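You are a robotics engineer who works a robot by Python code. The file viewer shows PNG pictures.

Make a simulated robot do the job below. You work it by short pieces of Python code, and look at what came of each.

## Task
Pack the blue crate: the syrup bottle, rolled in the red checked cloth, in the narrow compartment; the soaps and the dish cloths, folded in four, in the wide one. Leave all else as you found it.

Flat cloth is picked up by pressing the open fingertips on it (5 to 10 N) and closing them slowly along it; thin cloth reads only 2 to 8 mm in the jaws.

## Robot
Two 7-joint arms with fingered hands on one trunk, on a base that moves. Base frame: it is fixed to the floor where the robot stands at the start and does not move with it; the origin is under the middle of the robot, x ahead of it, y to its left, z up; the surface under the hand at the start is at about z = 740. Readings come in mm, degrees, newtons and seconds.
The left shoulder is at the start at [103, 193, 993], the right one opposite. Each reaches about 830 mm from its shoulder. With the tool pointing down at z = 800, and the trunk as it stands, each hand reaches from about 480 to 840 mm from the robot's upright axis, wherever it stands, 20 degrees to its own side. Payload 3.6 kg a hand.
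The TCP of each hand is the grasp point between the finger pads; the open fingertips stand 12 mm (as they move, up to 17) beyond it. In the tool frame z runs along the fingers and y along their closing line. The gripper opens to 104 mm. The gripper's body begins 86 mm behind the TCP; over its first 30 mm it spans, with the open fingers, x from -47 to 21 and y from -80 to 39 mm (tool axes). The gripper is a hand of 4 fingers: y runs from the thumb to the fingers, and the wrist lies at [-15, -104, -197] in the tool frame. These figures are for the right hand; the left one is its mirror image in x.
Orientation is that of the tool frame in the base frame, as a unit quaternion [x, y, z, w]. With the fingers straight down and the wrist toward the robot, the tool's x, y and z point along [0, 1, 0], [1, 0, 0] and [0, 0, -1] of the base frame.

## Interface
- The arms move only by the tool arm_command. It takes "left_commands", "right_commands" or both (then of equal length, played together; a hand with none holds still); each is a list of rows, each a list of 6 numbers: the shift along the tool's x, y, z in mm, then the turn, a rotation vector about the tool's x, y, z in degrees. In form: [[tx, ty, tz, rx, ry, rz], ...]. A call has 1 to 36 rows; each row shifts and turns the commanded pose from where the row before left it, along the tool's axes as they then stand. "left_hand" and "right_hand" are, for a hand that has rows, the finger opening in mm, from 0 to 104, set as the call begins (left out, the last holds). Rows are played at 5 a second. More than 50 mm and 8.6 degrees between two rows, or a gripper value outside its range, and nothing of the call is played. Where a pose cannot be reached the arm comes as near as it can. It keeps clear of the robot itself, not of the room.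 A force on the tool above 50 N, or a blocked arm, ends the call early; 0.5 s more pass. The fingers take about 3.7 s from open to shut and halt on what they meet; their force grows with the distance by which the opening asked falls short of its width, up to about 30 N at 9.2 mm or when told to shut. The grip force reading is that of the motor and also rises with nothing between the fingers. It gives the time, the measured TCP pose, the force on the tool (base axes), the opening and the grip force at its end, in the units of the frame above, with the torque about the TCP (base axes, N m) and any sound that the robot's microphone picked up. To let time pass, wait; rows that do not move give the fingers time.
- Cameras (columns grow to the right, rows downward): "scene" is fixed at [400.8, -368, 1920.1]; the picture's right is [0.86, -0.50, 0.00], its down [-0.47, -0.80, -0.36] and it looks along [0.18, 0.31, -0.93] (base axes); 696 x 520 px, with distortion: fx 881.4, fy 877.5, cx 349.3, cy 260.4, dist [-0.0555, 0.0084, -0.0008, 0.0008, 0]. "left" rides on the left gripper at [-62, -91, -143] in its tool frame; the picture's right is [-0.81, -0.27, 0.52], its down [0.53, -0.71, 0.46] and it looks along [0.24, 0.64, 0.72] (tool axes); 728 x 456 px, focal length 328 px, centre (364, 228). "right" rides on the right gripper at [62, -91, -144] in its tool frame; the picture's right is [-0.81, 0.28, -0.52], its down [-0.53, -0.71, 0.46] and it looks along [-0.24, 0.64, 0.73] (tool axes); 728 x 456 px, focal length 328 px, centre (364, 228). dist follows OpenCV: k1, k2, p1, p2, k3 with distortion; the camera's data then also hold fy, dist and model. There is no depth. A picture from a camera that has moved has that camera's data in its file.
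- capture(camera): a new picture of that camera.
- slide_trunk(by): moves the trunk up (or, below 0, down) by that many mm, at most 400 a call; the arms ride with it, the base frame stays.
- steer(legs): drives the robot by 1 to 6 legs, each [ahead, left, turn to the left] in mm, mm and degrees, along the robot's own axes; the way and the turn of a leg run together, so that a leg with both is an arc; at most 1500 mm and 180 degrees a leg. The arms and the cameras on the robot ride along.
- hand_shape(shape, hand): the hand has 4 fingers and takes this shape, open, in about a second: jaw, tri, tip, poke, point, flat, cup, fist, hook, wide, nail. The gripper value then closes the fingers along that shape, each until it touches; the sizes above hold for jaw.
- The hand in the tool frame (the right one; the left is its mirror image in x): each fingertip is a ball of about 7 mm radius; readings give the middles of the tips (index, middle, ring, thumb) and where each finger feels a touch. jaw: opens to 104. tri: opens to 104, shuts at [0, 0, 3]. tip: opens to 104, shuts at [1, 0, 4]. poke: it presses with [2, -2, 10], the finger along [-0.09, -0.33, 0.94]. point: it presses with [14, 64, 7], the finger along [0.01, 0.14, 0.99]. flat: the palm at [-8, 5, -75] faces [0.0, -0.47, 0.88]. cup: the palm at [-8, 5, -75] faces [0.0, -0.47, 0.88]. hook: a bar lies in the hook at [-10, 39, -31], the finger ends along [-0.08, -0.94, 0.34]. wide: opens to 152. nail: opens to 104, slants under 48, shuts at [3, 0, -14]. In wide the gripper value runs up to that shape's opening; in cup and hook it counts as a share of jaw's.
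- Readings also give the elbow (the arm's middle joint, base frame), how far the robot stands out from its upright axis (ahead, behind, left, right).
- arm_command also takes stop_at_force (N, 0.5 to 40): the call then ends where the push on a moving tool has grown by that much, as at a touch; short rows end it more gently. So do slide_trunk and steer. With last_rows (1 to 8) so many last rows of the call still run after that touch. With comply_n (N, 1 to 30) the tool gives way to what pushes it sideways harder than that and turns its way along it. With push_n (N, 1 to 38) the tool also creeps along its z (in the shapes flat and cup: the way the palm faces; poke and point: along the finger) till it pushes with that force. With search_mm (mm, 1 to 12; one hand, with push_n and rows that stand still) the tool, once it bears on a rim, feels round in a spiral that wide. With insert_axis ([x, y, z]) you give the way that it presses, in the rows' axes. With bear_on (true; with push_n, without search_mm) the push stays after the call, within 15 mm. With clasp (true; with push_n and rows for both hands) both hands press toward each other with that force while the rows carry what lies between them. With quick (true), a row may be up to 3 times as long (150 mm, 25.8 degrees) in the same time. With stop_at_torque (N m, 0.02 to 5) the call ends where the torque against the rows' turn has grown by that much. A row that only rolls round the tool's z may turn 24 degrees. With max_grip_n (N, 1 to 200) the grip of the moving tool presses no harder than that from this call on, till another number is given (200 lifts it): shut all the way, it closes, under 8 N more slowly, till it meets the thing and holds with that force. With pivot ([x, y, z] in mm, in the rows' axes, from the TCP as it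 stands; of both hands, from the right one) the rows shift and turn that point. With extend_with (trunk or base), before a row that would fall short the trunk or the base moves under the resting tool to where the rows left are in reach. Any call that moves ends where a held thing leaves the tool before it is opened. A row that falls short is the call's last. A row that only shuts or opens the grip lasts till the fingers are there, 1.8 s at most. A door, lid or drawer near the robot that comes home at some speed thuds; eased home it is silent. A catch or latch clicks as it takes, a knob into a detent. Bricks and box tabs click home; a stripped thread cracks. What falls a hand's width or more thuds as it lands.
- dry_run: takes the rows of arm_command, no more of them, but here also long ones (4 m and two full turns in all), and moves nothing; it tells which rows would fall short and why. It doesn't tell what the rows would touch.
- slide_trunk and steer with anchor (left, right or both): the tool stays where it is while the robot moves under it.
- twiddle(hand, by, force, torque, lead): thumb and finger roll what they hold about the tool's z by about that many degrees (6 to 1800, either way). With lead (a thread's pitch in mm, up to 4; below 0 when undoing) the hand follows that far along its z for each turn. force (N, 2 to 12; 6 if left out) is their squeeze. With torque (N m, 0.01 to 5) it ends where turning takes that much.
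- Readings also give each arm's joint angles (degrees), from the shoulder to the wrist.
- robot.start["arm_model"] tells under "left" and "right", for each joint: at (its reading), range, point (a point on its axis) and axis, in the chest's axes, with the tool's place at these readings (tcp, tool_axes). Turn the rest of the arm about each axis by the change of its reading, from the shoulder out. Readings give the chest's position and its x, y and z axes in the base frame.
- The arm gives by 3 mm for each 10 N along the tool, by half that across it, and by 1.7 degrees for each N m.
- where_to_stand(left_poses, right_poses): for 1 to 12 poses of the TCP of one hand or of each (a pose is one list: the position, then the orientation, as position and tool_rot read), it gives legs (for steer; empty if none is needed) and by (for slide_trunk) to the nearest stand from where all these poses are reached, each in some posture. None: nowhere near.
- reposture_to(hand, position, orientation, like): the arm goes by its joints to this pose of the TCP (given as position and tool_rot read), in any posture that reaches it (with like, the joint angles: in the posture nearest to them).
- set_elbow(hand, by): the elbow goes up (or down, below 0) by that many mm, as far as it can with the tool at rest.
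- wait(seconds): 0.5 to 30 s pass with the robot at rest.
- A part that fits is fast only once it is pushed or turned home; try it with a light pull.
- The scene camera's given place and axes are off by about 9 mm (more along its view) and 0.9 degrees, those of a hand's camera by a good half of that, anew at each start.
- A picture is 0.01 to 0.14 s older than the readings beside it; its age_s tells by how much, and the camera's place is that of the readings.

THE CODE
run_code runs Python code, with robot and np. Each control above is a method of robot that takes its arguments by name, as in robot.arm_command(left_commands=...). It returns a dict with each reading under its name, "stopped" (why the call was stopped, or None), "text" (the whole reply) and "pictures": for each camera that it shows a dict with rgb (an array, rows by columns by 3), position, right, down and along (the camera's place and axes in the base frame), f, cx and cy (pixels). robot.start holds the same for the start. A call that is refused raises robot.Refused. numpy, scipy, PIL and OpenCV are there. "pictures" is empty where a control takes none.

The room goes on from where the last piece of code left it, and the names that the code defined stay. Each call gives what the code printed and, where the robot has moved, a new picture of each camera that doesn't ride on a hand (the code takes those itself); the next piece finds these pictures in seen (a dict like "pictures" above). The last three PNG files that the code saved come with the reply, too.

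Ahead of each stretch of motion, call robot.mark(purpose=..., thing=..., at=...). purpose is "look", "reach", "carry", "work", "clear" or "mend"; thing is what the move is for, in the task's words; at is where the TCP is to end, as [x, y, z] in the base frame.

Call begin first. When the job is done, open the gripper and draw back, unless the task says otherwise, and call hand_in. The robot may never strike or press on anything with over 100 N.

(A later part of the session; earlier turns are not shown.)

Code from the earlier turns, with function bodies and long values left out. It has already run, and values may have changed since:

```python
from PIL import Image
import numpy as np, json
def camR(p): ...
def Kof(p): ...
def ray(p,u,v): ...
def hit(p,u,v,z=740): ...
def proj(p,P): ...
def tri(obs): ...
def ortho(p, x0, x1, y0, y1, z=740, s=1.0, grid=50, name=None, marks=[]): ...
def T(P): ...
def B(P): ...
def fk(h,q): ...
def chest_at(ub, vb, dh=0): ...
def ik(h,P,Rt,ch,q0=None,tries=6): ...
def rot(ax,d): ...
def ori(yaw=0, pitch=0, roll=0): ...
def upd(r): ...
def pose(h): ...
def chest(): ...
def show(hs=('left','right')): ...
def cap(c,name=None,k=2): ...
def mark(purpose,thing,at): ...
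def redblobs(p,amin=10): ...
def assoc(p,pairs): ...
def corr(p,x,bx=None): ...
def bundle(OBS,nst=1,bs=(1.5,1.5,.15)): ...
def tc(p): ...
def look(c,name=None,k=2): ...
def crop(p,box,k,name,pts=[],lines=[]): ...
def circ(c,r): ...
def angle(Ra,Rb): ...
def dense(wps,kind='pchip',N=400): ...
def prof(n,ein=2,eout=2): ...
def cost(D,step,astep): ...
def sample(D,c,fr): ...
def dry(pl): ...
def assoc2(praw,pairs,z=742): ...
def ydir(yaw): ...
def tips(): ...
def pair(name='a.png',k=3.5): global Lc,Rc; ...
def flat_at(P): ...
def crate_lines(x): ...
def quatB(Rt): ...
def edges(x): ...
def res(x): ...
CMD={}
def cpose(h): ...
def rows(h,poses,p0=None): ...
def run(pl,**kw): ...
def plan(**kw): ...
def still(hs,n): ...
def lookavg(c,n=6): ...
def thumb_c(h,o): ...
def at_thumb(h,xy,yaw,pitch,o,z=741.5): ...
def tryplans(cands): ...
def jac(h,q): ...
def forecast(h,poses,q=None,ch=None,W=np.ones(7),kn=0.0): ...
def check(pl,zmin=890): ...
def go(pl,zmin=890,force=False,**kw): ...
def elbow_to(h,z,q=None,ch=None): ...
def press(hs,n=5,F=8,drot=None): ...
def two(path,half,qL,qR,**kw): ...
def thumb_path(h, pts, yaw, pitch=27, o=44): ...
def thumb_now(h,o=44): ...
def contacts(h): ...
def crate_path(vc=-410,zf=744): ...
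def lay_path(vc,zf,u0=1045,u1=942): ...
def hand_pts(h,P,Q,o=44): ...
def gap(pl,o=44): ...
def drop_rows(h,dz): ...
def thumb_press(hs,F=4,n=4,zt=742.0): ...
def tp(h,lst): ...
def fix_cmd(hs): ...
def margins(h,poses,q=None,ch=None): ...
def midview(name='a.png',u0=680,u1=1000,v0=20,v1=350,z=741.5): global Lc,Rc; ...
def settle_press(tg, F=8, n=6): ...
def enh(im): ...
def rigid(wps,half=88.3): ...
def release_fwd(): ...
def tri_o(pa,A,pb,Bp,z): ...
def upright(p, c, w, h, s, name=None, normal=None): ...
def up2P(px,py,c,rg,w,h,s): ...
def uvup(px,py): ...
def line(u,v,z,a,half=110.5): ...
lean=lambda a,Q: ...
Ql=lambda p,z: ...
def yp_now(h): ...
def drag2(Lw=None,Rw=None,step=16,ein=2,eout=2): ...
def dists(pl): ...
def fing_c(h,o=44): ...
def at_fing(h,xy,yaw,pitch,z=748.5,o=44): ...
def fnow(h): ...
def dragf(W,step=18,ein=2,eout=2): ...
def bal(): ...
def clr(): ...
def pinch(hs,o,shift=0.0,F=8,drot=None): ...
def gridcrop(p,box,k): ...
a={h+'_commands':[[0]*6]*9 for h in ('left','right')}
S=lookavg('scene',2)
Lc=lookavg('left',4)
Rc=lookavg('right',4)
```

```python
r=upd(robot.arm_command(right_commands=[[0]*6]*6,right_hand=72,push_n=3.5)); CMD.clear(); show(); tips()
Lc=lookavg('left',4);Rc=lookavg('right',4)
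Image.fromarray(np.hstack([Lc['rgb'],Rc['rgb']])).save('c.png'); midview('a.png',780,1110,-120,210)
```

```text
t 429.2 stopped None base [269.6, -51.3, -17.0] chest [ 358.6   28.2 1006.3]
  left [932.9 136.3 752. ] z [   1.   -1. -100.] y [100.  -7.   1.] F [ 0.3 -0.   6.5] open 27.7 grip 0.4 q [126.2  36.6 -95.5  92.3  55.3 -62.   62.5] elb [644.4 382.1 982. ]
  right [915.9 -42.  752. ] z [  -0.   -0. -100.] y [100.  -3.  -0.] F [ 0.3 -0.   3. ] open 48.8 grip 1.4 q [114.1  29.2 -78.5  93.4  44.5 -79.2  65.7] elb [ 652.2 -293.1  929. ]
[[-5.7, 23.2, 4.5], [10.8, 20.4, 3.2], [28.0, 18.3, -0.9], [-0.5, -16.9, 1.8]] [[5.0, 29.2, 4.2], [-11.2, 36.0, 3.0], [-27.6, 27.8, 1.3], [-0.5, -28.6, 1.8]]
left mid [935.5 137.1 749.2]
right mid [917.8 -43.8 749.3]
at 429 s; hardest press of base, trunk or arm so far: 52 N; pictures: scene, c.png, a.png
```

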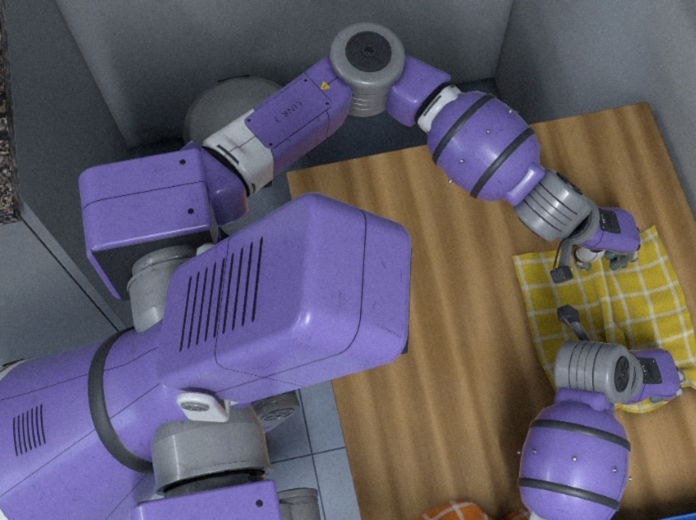

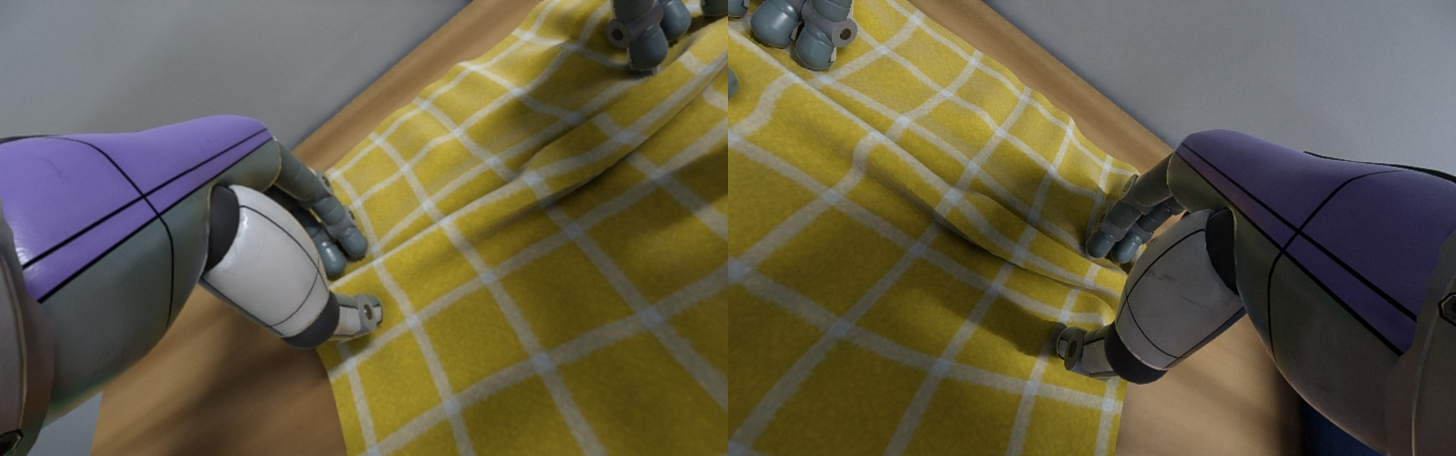

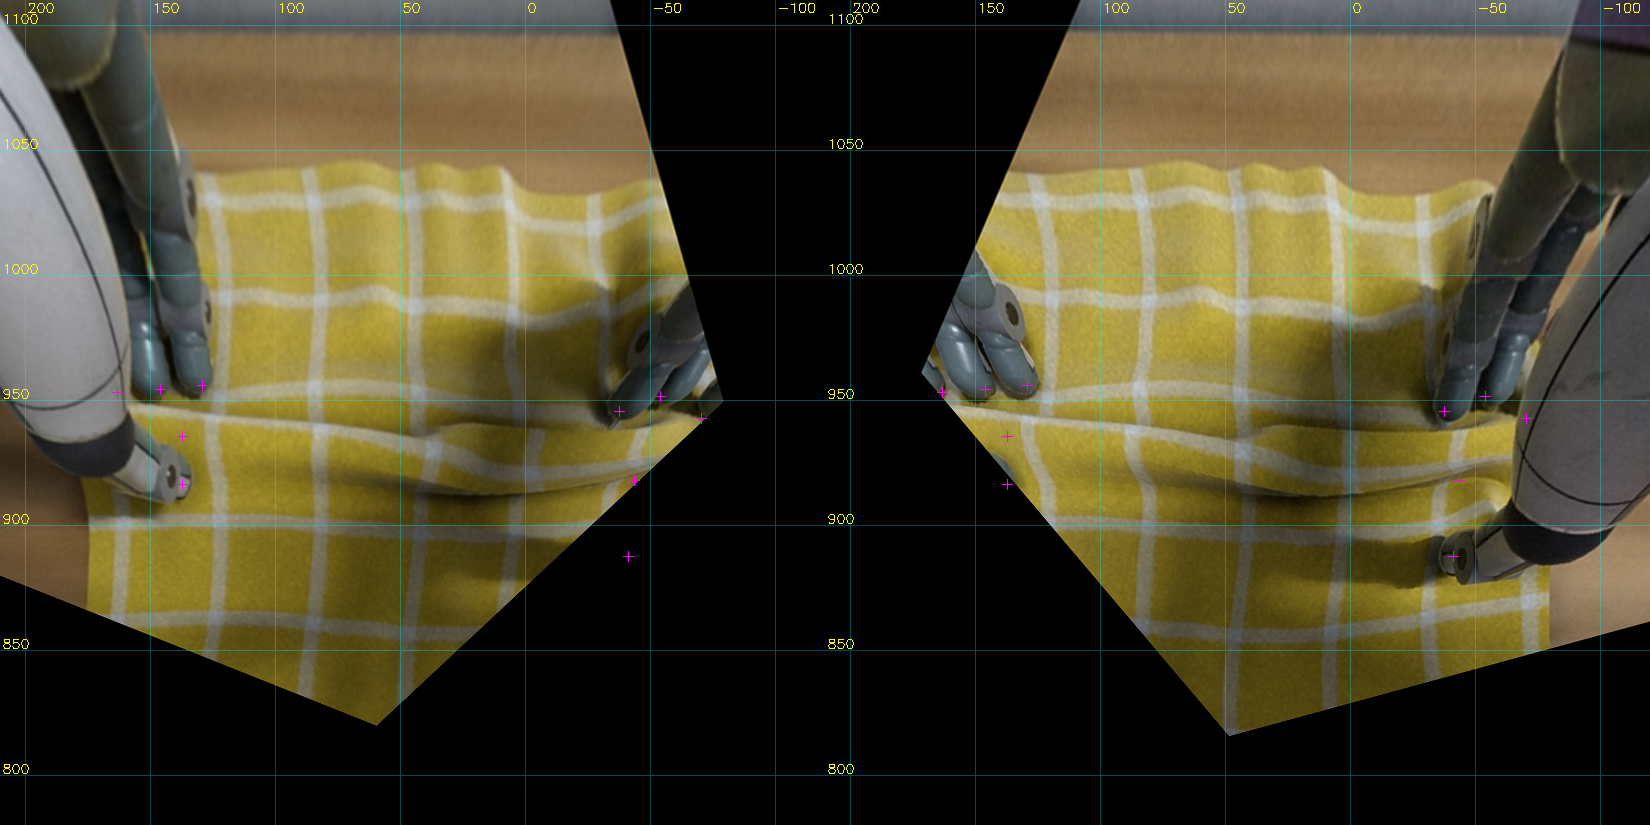

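```python
pinch(['left'],28,F=7)
fix_cmd(['left','right'])
S=lookavg('scene',2); ortho(S,750,1100,-150,230,z=742,s=2.5,name='b.png')
Lc=lookavg('left',4);Rc=lookavg('right',4)
Image.fromarray(np.hstack([Lc['rgb'],Rc['rgb']])).save('c.png')
Image.fromarray(np.hstack([crop(Lc,(300,200,480,330),4,None),crop(Rc,(0,10,180,140),4,None)])).save('a.png')
```

```text
t 431.9 stopped None base [269.6, -51.3, -17.0] chest [ 358.6   28.1 1006.3]
  left [932.9 135.4 751.8] z [   1.   -1. -100.] y [100.  -7.   1.] F [ 0.9 -1.5  7.4] open 6.5 grip 30.7 q [126.1  36.5 -95.4  92.2  55.2 -62.   62.4] elb [644.7 381.2 981. ]
[[-1.3, 11.4, 3.8], [12.1, 8.8, 2.5], [27.6, 7.6, -0.6], [1.6, 4.4, -3.2]] [[5.4, 27.9, 3.9], [-11.0, 34.1, 2.3], [-27.3, 26.8, 1.7], [0.2, -29.7, 1.6]]
at 433 s; hardest press of base, trunk or arm so far: 52 N; pictures: scene, b.png, c.png, a.png
```

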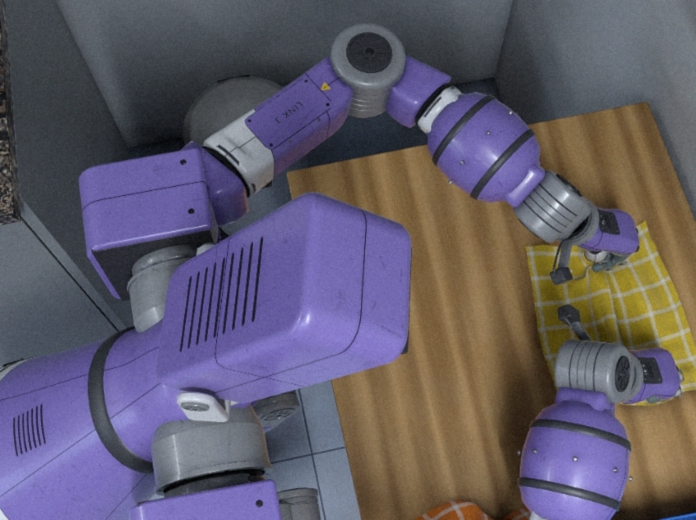

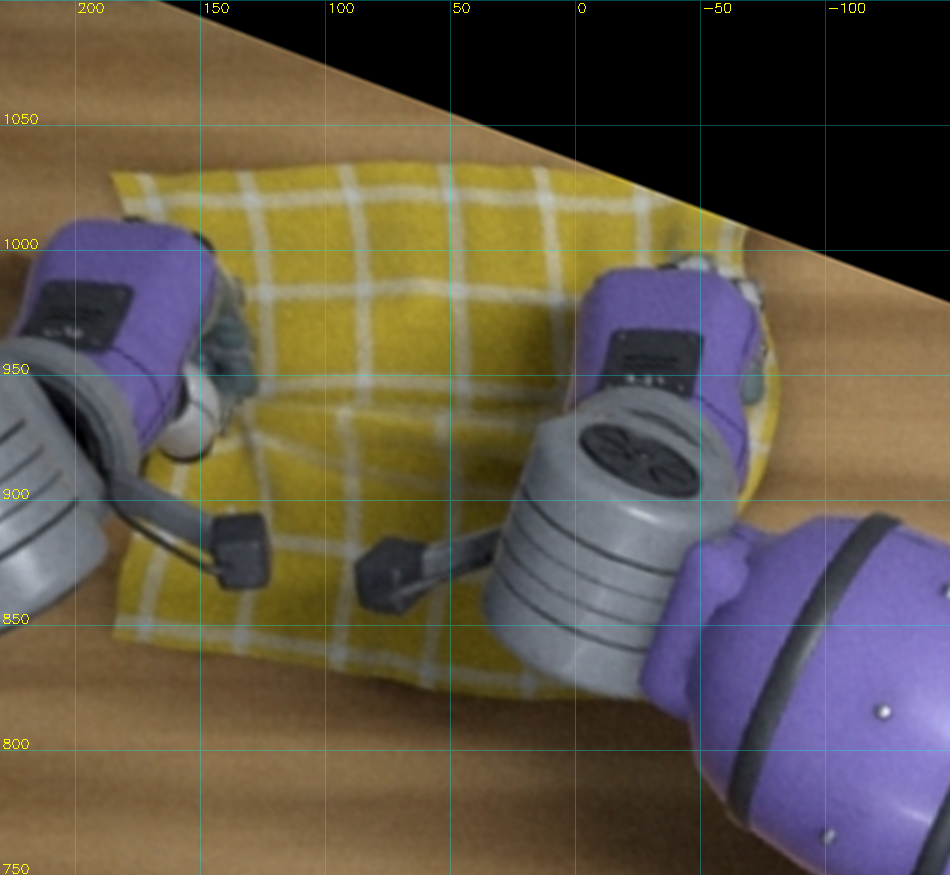

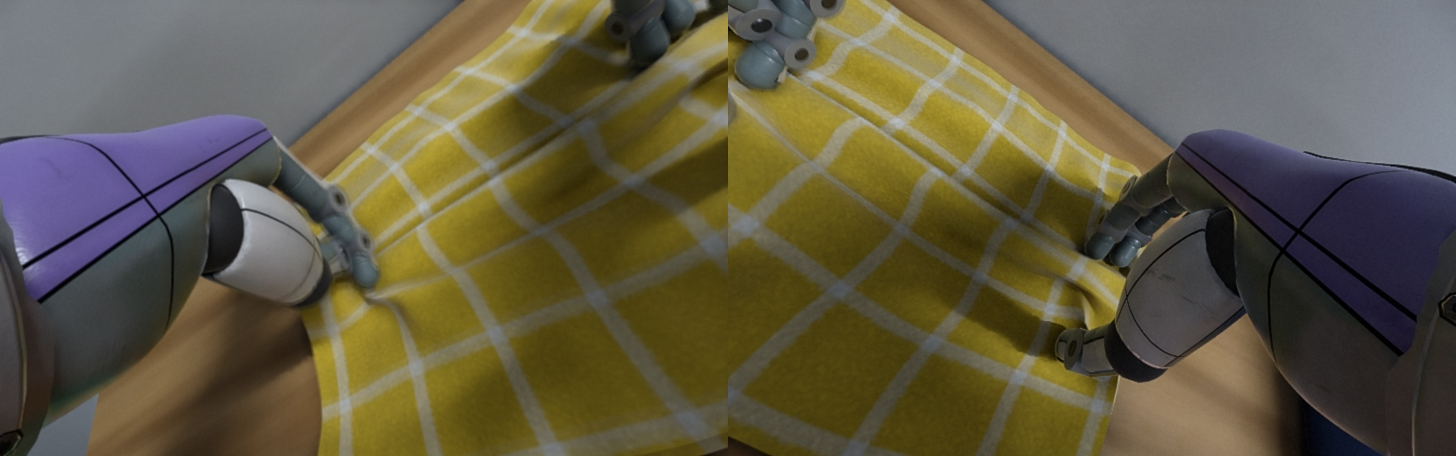

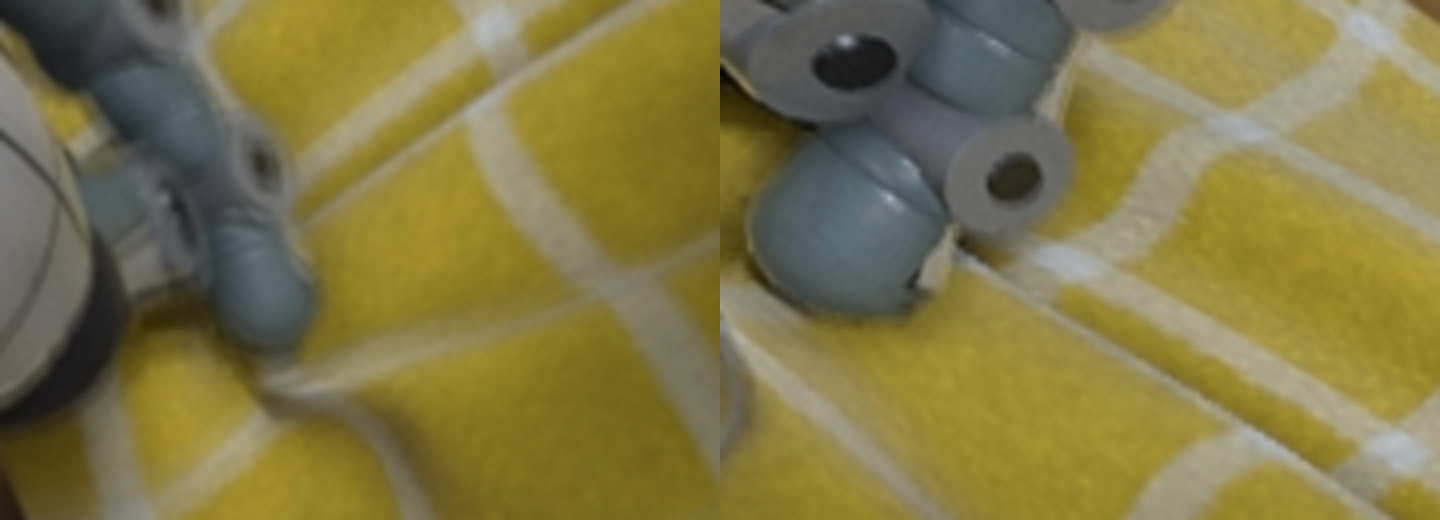

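```python
fix_cmd(['left','right'])
PL,QL=cpose('left');PR,QR=cpose('right')
pit=-15
# rise just off the table while the fingers open, then go back toward the near hem
wl=[(PL+[0,0,5],QL),(PL+[0,0,9],QL),(PL+[-3,0,22],QL),([905,146,795],ori(-4,-6))]
wr=[(PR+[0,0,5],QR),(PR+[0,0,9],QR),(PR+[-3,0,22],QR),([890,-40,795],ori(-2,-6))]
pl=plan(left=wl,right=wr,n=11,ein=6); print([np.round(x[0]) for x in pl['left']])
mark('mend','yellow dish cloth',pl['right'][-1][0])
go(pl,zmin=860,lh=44,rh=44)
S=lookavg('scene',2); ortho(S,750,1100,-150,230,z=742,s=2.5,name='b.png')
midview('a.png',780,1110,-120,210)
Image.fromarray(np.hstack([Lc['rgb'],Rc['rgb']])).save('c.png')
```

```text
[array([933., 135., 751.]), array([933., 135., 753.]), array([933., 135., 757.]), array([932., 135., 763.]), array([931., 135., 769.]), array([928., 136., 776.]), array([922., 138., 784.]), array([916., 141., 789.]), array([911., 143., 792.]), array([907., 145., 794.]), array([905., 146., 795.])]
>> left joints allow a turn about the tool's z of: [100.0, -110.0] | right joints allow a turn about the tool's z of: [100.0, -120.0] | hardest press of base, trunk or arm so far: 52 N | stops so far: 1
t 436.2 stopped None base [269.6, -51.3, -17.0] chest [ 359.3   28.2 1006.3]
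  left [905.2 147.  793.1] z [-11.   1. -99.] y [ 99.  -7. -11.] F [ 0.2 -0.3 -0.3] open 44.6 grip 0.0 q [130.7  38.3 -92.2  94.1  66.7 -71.2  56.5] elb [ 640.2  389.2 1003.9]
  right [890.3 -40.  795. ] z [-11.   0. -99.] y [ 99.  -3. -11.] F [-0.4 -0.   0. ] open 42.9 grip 0.1 q [117.9  29.2 -74.3  95.4  53.8 -87.7  63.5] elb [ 655.7 -294.2  950. ]
   forecast left [131.5  38.4 -93.2  94.4  66.9 -70.4  57. ] [ 638.7  389.9 1007.6]
   forecast right [118.4  29.3 -75.2  95.3  54.2 -87.2  63.9] [ 655.5 -294.2  952.6]
left mid [904.3 148.2 789.8]
right mid [889.6 -41.1 791.5]
at 436 s; hardest press of base, trunk or arm so far: 52 N; pictures: scene, b.png, a.png, c.png
```

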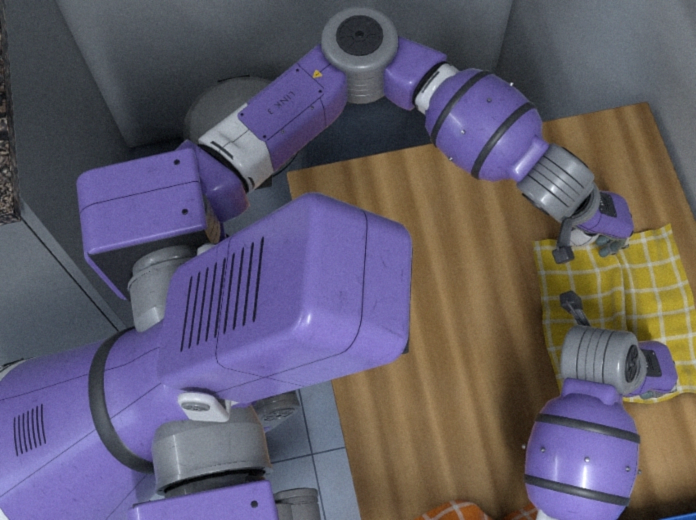

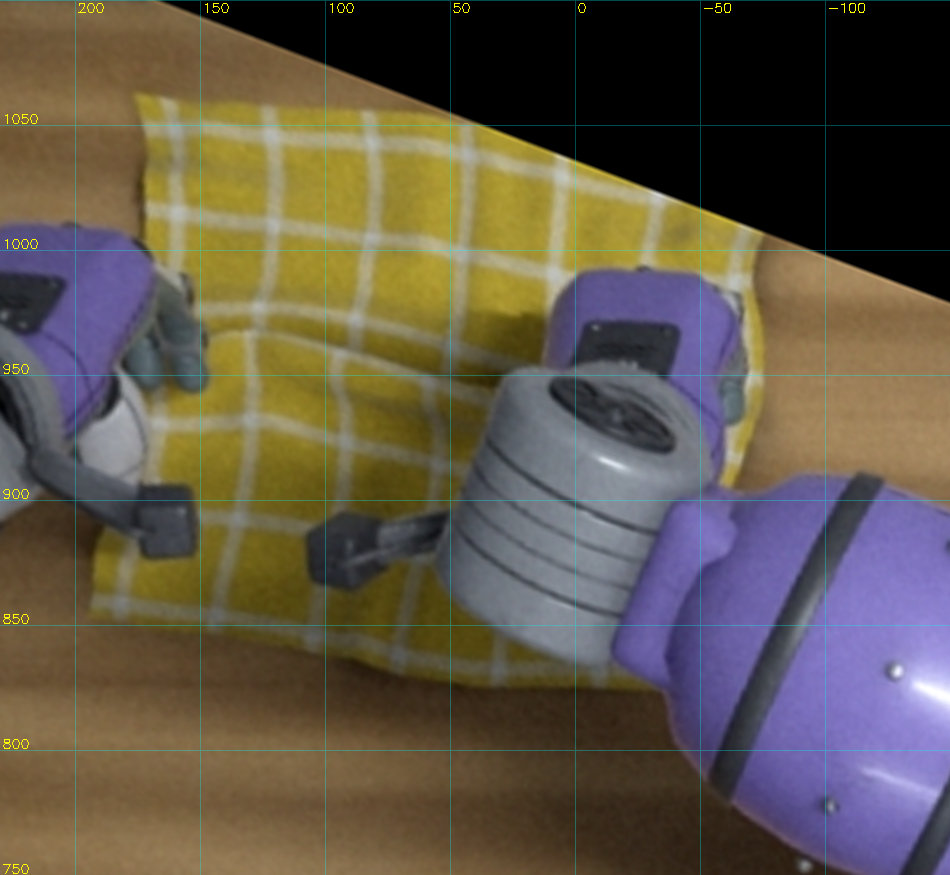

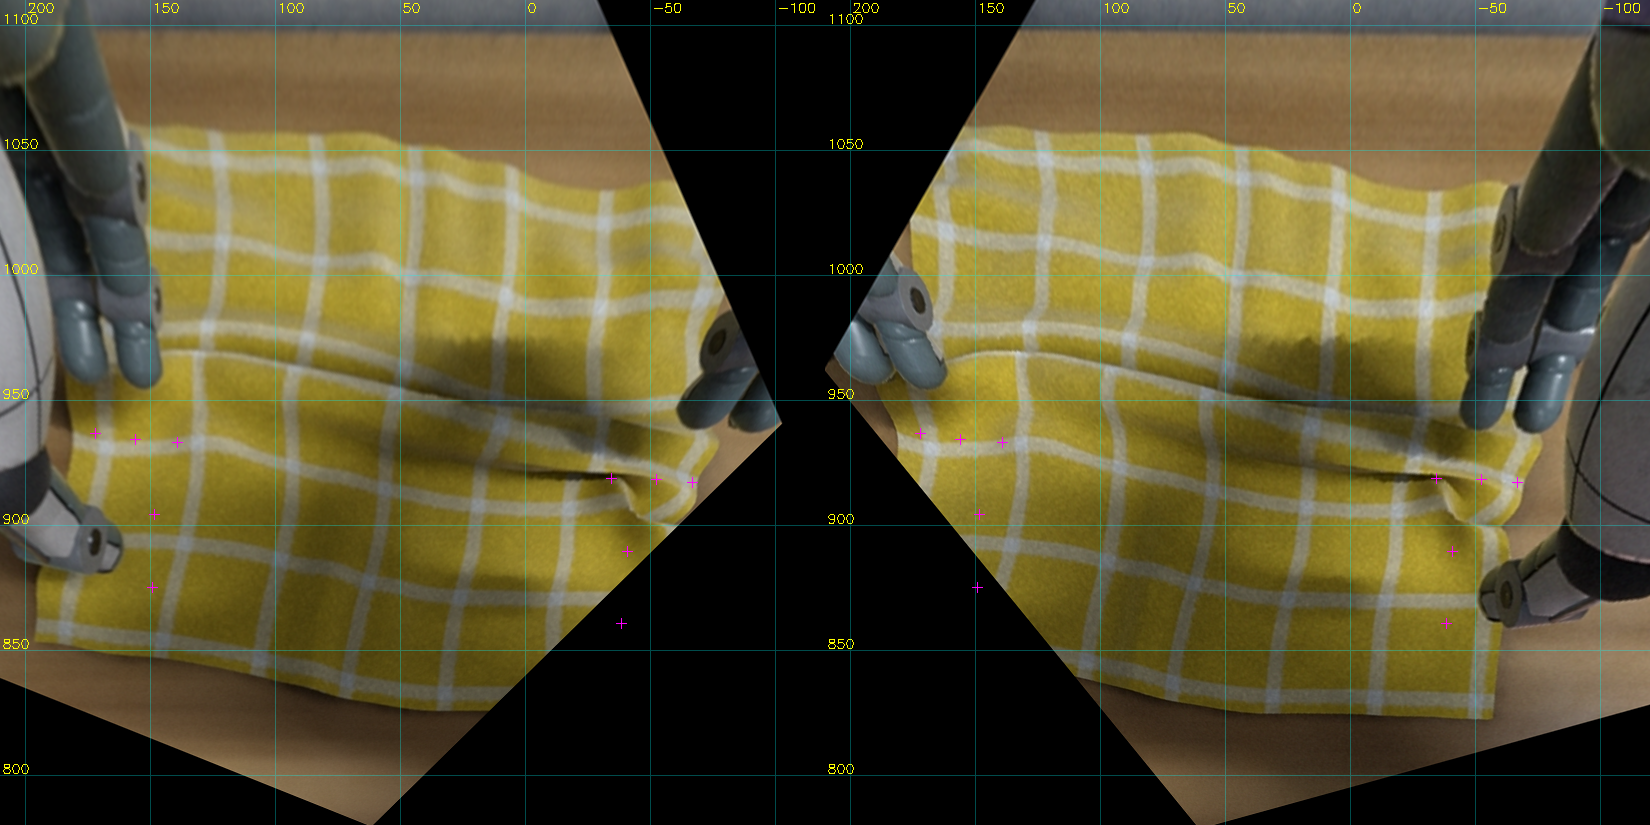

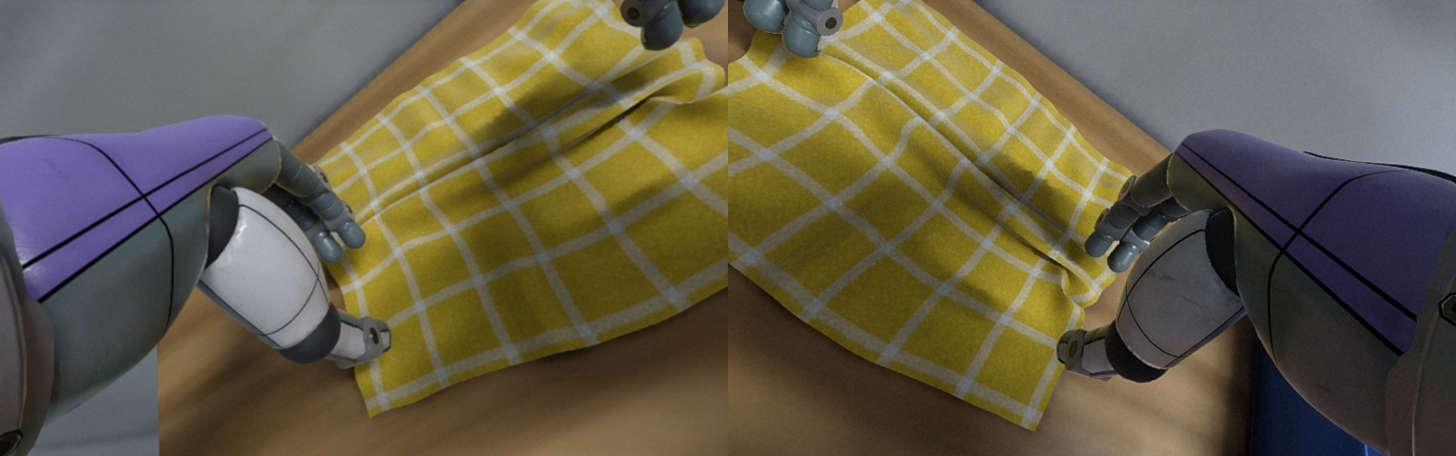

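```python
wl=[at_fing('left',(886,163),-7,-13,z=772),at_fing('left',(873,168),-8,pit,z=753)]
wr=[at_fing('right',(860,-34),-2,-13,z=772),at_fing('right',(845,-32),-2,pit,z=753)]
pl=plan(left=wl,right=wr,step=22); print(len(pl['left']),gap(pl))
mark('mend','yellow dish cloth',pl['right'][-1][0])
go(pl,zmin=860)
press(['left','right'],n=4,F=7)
fix_cmd(['left','right'])
fl,fr=fnow('left'),fnow('right'); D=np.linalg.norm((fl-fr)[:2])+2; print(fl,fr,D)
pl=dragf({'left':[(822,165,-3,pit),(772,162,0,pit)],'right':[(812,165-D,-1,pit),(772,162-D,0,pit)]},step=12)
print(len(pl['left']))
go(pl,zmin=860,push_n=7)
S=lookavg('scene',2); ortho(S,680,1080,-150,230,z=741.5,s=2.5,name='b.png')
midview('a.png',700,1050,-120,230)
```

```text
6 [67, 70, 74, 79, 81, 82]
>> left joints allow a turn about the tool's z of: [120.0, -130.0] | right joints allow a turn about the tool's z of: [120.0, -140.0] | hardest press of base, trunk or arm so far: 52 N | stops so far: 1
t 437.9 stopped None base [269.6, -51.3, -17.0] chest [ 359.1   28.1 1007.1]
  left [844.3 170.9 763.2] z [-26.   5. -96.] y [ 95. -13. -27.] F [ 0.1 -0.4 -0.1] open 44.5 grip 0.1 q [129.2  44.6 -93.7 101.8  72.9 -73.6  52.2] elb [620.  417.5 997. ]
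  right [817.1 -28.7 764.1] z [-26.   1. -97.] y [ 97.  -3. -26.] F [-0.7 -0.   0. ] open 42.9 grip 0.0 q [114.4  30.9 -75.  105.   59.4 -93.5  70.8] elb [ 648.8 -302.5  935. ]
   forecast left [129.   44.8 -93.2 102.   72.7 -73.4  52.5] [619.3 418.3 995.5]
   forecast right [114.2  30.7 -74.6 104.9  59.2 -93.9  70.6] [ 649.1 -301.4  933. ]
t 438.9 stopped None base [269.6, -51.3, -17.0] chest [ 358.5   28.  1007.2]
  left [844.3 170.8 759.5] z [-25.   4. -97.] y [ 96. -13. -26.] F [ 1.4 -0.3  5.9] open 44.6 grip 0.0 q [128.6  44.8 -93.7 102.2  71.8 -72.9  52.8] elb [618.8 418.2 994. ]
  right [816.5 -28.2 759.5] z [-25.   1. -97.] y [ 97.  -3. -25.] F [1.  0.2 6.8] open 42.9 grip 0.1 q [113.7  31.1 -75.3 105.5  58.3 -92.9  71.1] elb [ 647.8 -302.8  931. ]
[871.3 169.6 746.1] [843.5 -31.5 746.1] 205.06442776884137
11
>> left joints allow a turn about the tool's z of: [220.0, -130.0] | right joints allow a turn about the tool's z of: [130.0, -220.0] | hardest press of base, trunk or arm so far: 52 N | stops so far: 1
t 441.6 stopped None base [269.6, -51.3, -17.0] chest [ 358.8   28.1 1007.1]
  left [744.4 158.9 759.9] z [-26.  -0. -97.] y [ 97.   0. -26.] F [1.6 0.1 4.2] open 44.6 grip 0.0 q [127.3  51.4 -92.5 126.5  66.2 -82.5  77.5] elb [594.8 445.4 990.1]
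  right [744.2 -40.7 759.9] z [-27.  -0. -96.] y [ 96.   0. -27.] F [0.4 0.4 3.1] open 43.5 grip 0.0 q [111.   37.  -74.1 122.4  59.5 -98.2  78.3] elb [ 629.4 -331.5  924. ]
   forecast left [128.7  51.4 -94.7 126.4  66.2 -81.2  77.7] [593.9 445.1 994.6]
   forecast right [111.5  37.4 -75.3 122.5  59.1 -97.1  78.9] [ 628.2 -333.   925.9]
left mid [742.9 160.1 757.1]
right mid [743.  -41.8 756.6]
at 442 s; hardest press of base, trunk or arm so far: 52 N; pictures: scene, b.png, a.png
```

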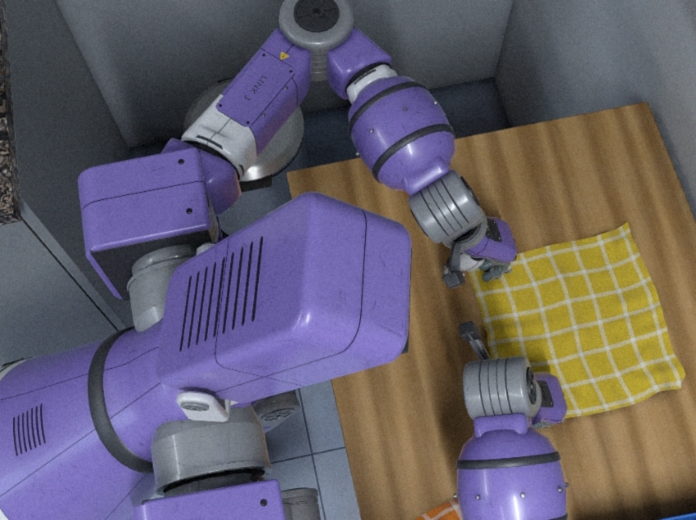

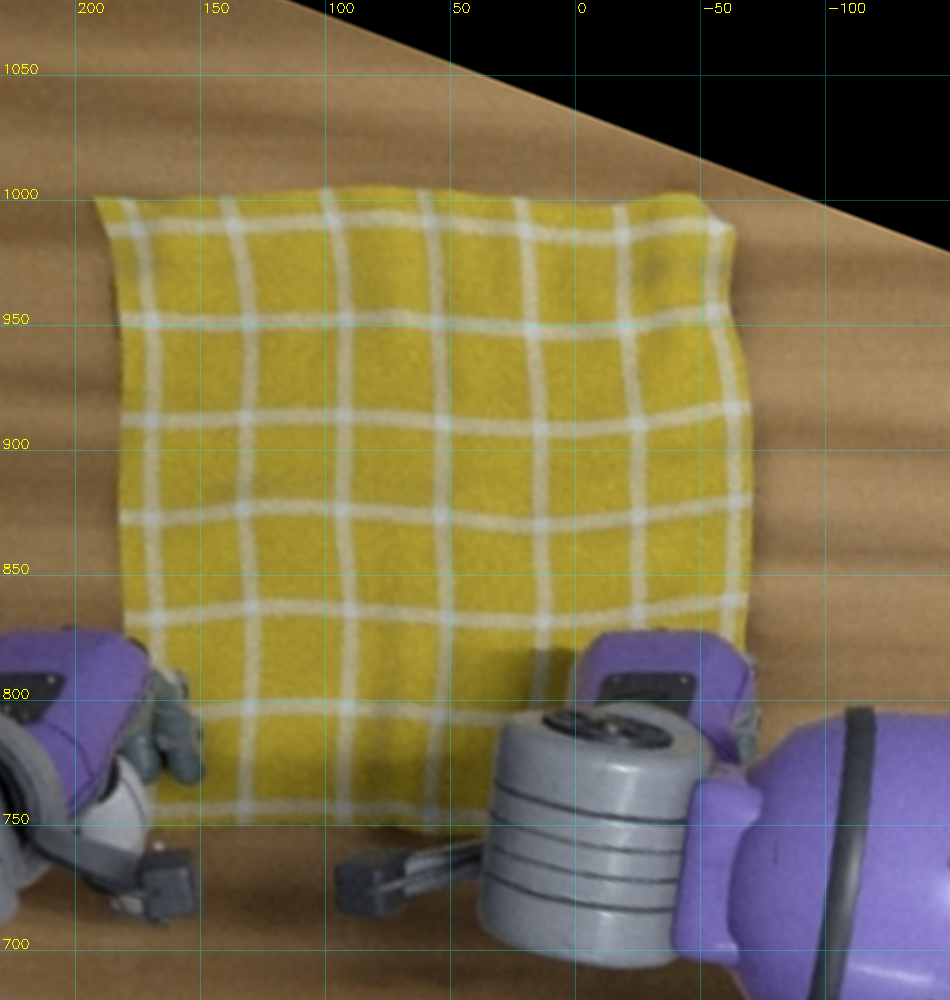

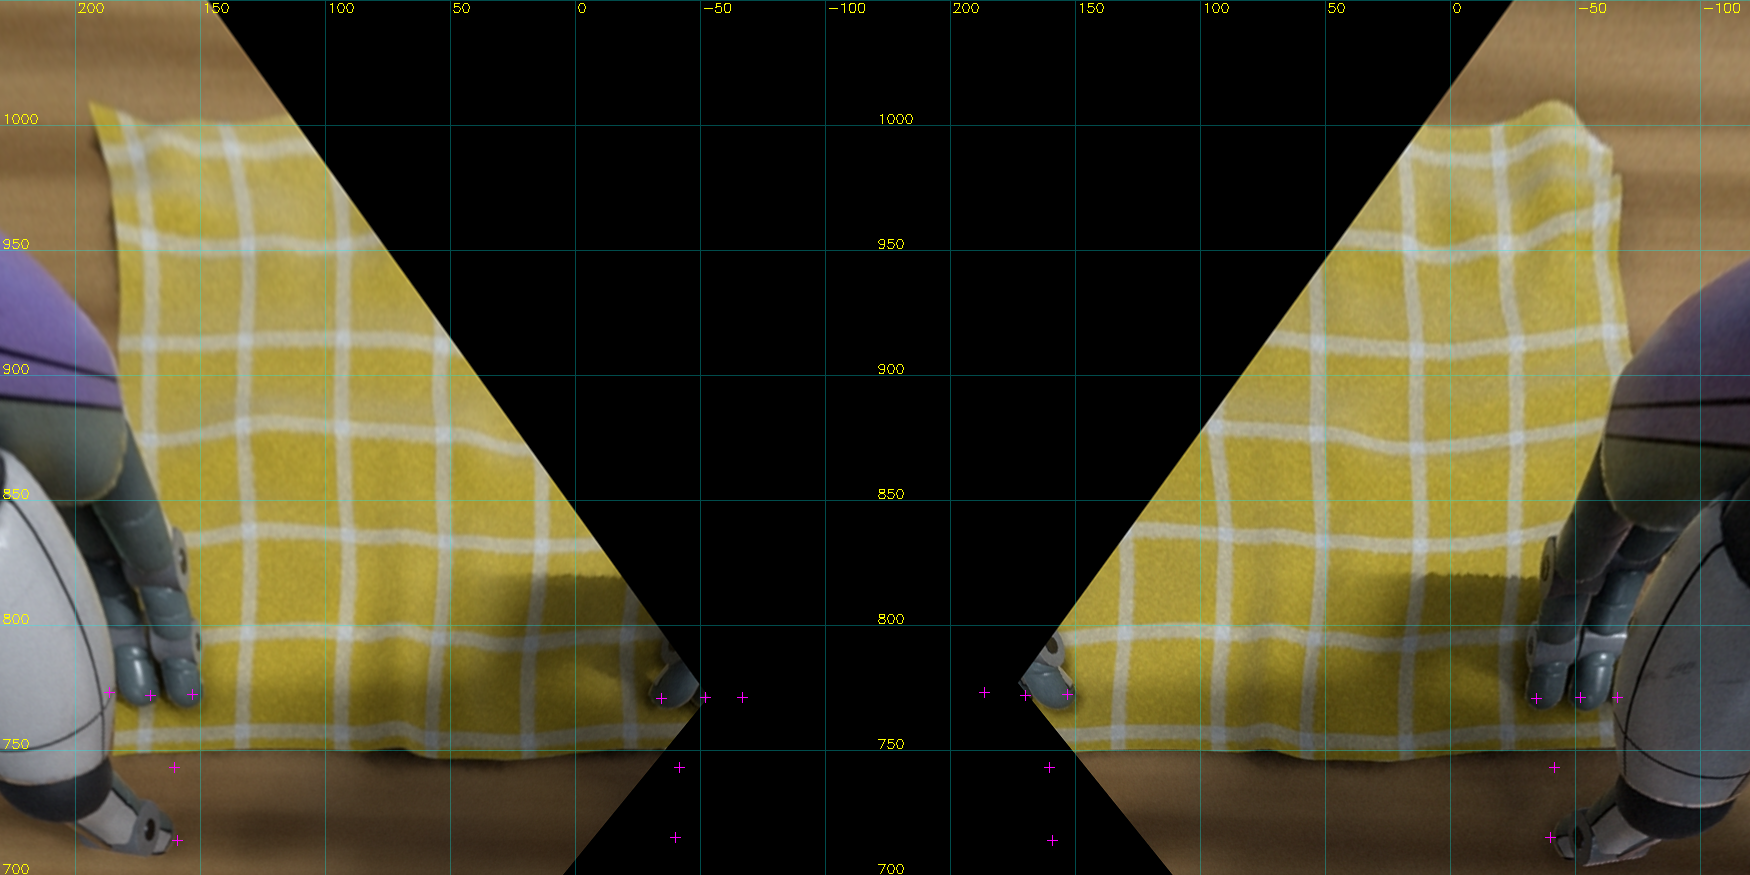

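```python
fix_cmd(['left','right'])
PL,QL=cpose('left');PR,QR=cpose('right')
wl=[(PL+[4,0,14],ori(0,-14)),([815,150,782],ori(0,-6)),([866,144,773],ori(0,-0.5)),([877.5,143.5,762],ori(0,0.3))]
wr=[(PR+[4,0,14],ori(0,-14)),([815,-37,782],ori(0,-6)),([866,-33,773],ori(0,-0.5)),([878,-33,762],ori(0,0.2))]
pl=plan(left=wl,right=wr,step=28); print(len(pl['left']),gap(pl))
mark('reach','yellow dish cloth',pl['right'][-1][0])
go(pl,zmin=860,lh=28,rh=28)
midview('a.png',760,1020,-110,220); tips()
```

```text
8 [76, 74, 70, 64, 59, 54, 53, 53]
>> left joints allow a turn about the tool's z of: [150.0, -140.0] | right joints allow a turn about the tool's z of: [120.0, -140.0] | hardest press of base, trunk or arm so far: 52 N | stops so far: 1
t 443.7 stopped None base [269.6, -51.3, -17.0] chest [ 358.7   28.1 1008.4]
  left [877.  144.  760.4] z [  -1.    0. -100.] y [100.  -0.  -1.] F [-0.2  0.   0. ] open 27.9 grip 0.0 q [124.9  42.1 -92.7 106.8  51.6 -72.3  71.7] elb [627.4 407.2 980. ]
  right [878.8 -33.3 761.6] z [  -0.   -0. -100.] y [100.  -0.  -0.] F [-0.5 -0.1  0.1] open 27.4 grip 0.0 q [112.3  31.2 -76.5 102.8  43.6 -84.3  68.4] elb [ 645.  -303.7  926. ]
   forecast left [125.7  42.3 -93.4 107.3  51.2 -71.9  72.7] [626.6 407.7 981.9]
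   forecast right [112.7  31.6 -76.8 103.5  43.6 -83.9  68.7] [ 644.7 -305.5  926.3]
left mid [876.5 145.5 756.6]
right mid [878.5 -34.8 758.4]
[[-5.9, 21.2, 3.9], [10.9, 21.1, 4.2], [26.5, 21.7, -0.1], [0.5, -22.1, 3.5]] [[6.1, 21.5, 3.7], [-12.0, 21.2, 3.7], [-26.9, 21.2, 0.6], [0.0, -22.0, 2.8]]
at 444 s; hardest press of base, trunk or arm so far: 52 N; pictures: scene, a.png
```

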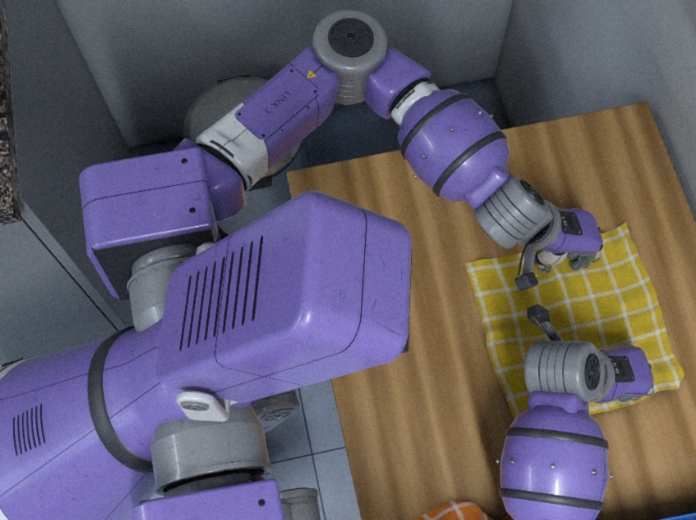

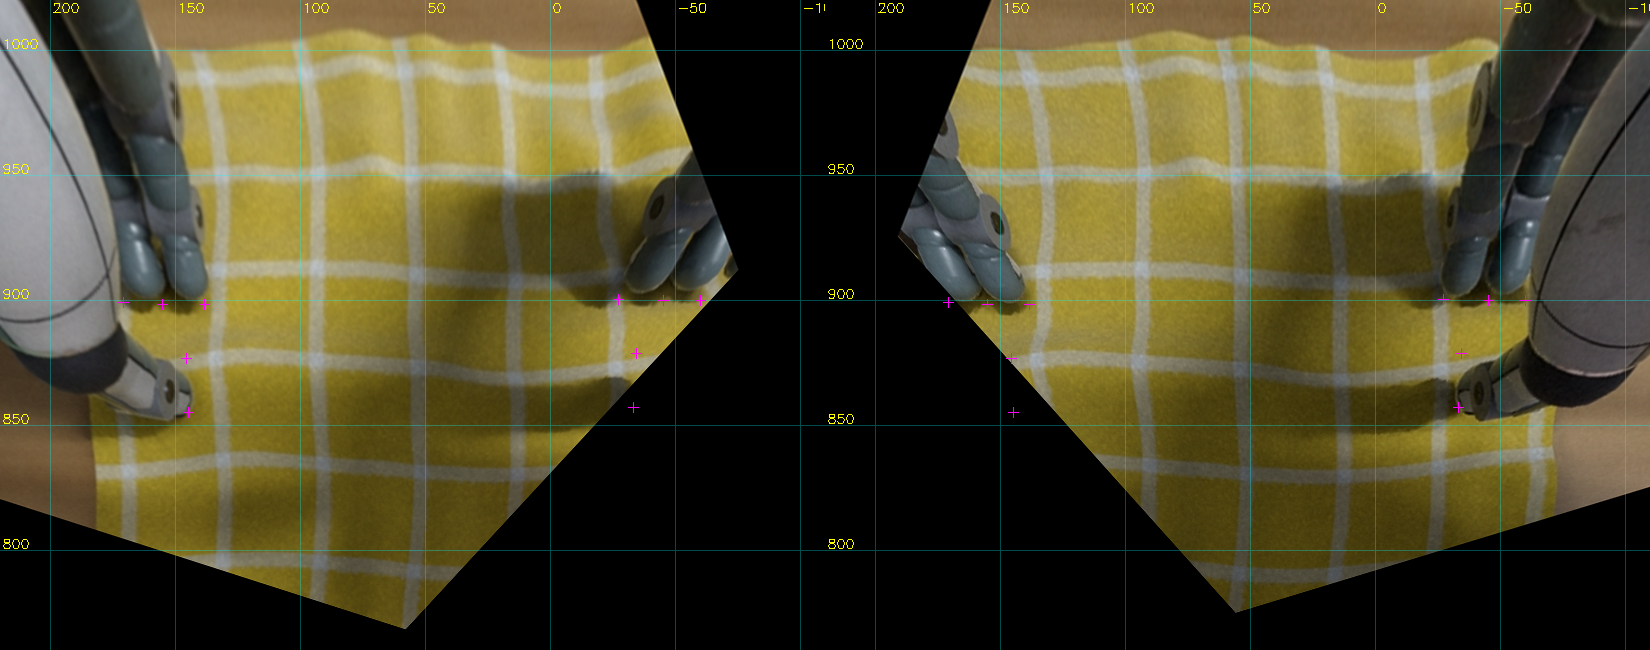

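```python
mark('work','yellow dish cloth',[877,55,752])
def press2(d,n=7,F=6):
    a={h+'_commands':[list(v)+[0]*(6-len(v))]+[[0]*6]*(n-1) for h,v in d.items()}
    clr(); r=upd(robot.arm_command(**a,push_n=F)); [CMD.pop(h,None) for h in d]; show(list(d)); tips(); bal(); return r
press2({'left':[0,1.5,0,-0.5],'right':[0,-2.3,0,0]},n=7,F=6);
```

```text
t 445.6 stopped None base [269.6, -51.3, -17.0] chest [ 357.5   28.2 1008.6]
  left [878.4 143.3 752.7] z [   1.    0. -100.] y [100.  -0.   1.] F [-0.3  0.9  7.7] open 26.6 grip 0.0 q [123.6  42.  -92.9 106.5  49.7 -71.3  72.4] elb [626.7 406.  975. ]
  right [876.2 -33.1 752.5] z [   0.    0. -100.] y [100.  -0.   0.] F [-0.8 -0.2  8.5] open 27.6 grip 0.1 q [111.   31.4 -76.8 103.2  42.2 -83.6  69. ] elb [ 643.1 -304.3  920. ]
[[-5.9, 21.2, 3.9], [10.9, 21.1, 4.2], [26.5, 21.7, -0.1], [0.5, -22.1, 3.5]] [[6.1, 21.5, 3.7], [-12.0, 21.2, 3.7], [-26.9, 21.2, 0.6], [0.0, -22.0, 2.8]]
left centre of push along y: -10.3 Fz -7.7 None 26.6
right centre of push along y: -20.1 Fz -8.5 None 27.6
at 446 s; hardest press of base, trunk or arm so far: 52 N; pictures: scene
```

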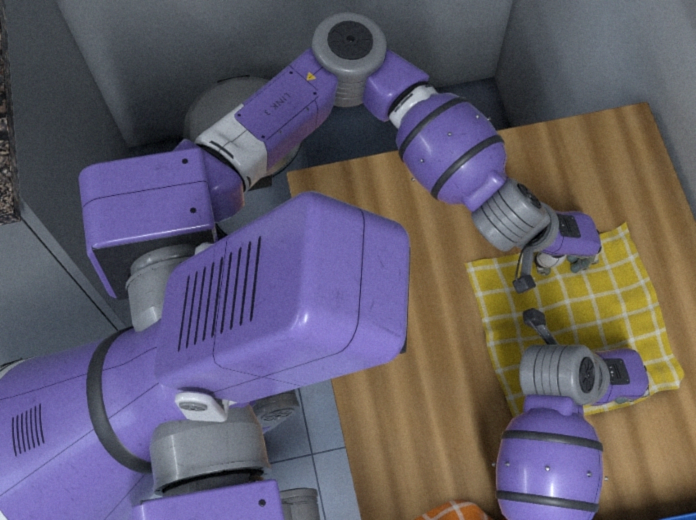

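```python
pinch(['left','right'],28,F=6,drot={'left':0.4,'right':0.7})
S=lookavg('scene',2);Lc=lookavg('left',2);Rc=lookavg('right',2)
Image.fromarray(np.hstack([Lc['rgb'],Rc['rgb']])).save('c.png')
ortho(S,700,1050,-150,230,z=742,s=2.5,name='b.png')
Image.fromarray(np.vstack([np.hstack([crop(Lc,(300,220,480,350),4,None),crop(Rc,(260,220,440,390-40),4,None)]),np.hstack([crop(Rc,(0,30,180,160),4,None),crop(Lc,(548,30,728,160),4,None)])])).save('a.png')
```

```text
t 447.7 stopped None base [269.6, -51.3, -17.0] chest [ 358.    28.1 1008.4]
  left [878.7 142.6 752.9] z [   0.   -0. -100.] y [100.  -0.   0.] F [-1.1 -1.2  4.7] open 0.0 grip 30.4 q [123.7  41.9 -92.7 106.3  50.2 -71.3  72. ] elb [627.6 406.3 975. ]
  right [876.2 -32.5 752.3] z [  -1.    0. -100.] y [100.  -0.  -1.] F [-0.3  1.6  4.5] open 0.0 grip 30.0 q [111.   31.4 -76.6 103.   42.8 -83.6  68.8] elb [ 643.1 -304.3  920. ]
[[-7.5, 4.3, 4.5], [7.8, 3.7, 4.4], [27.1, -1.3, -0.2], [0.4, -4.6, 4.3]] [[6.8, 3.0, 3.6], [-8.9, 3.4, 3.9], [-26.4, -1.0, 0.0], [-0.1, -5.0, 2.8]]
at 448 s; hardest press of base, trunk or arm so far: 52 N; pictures: scene, c.png, b.png, a.png
```

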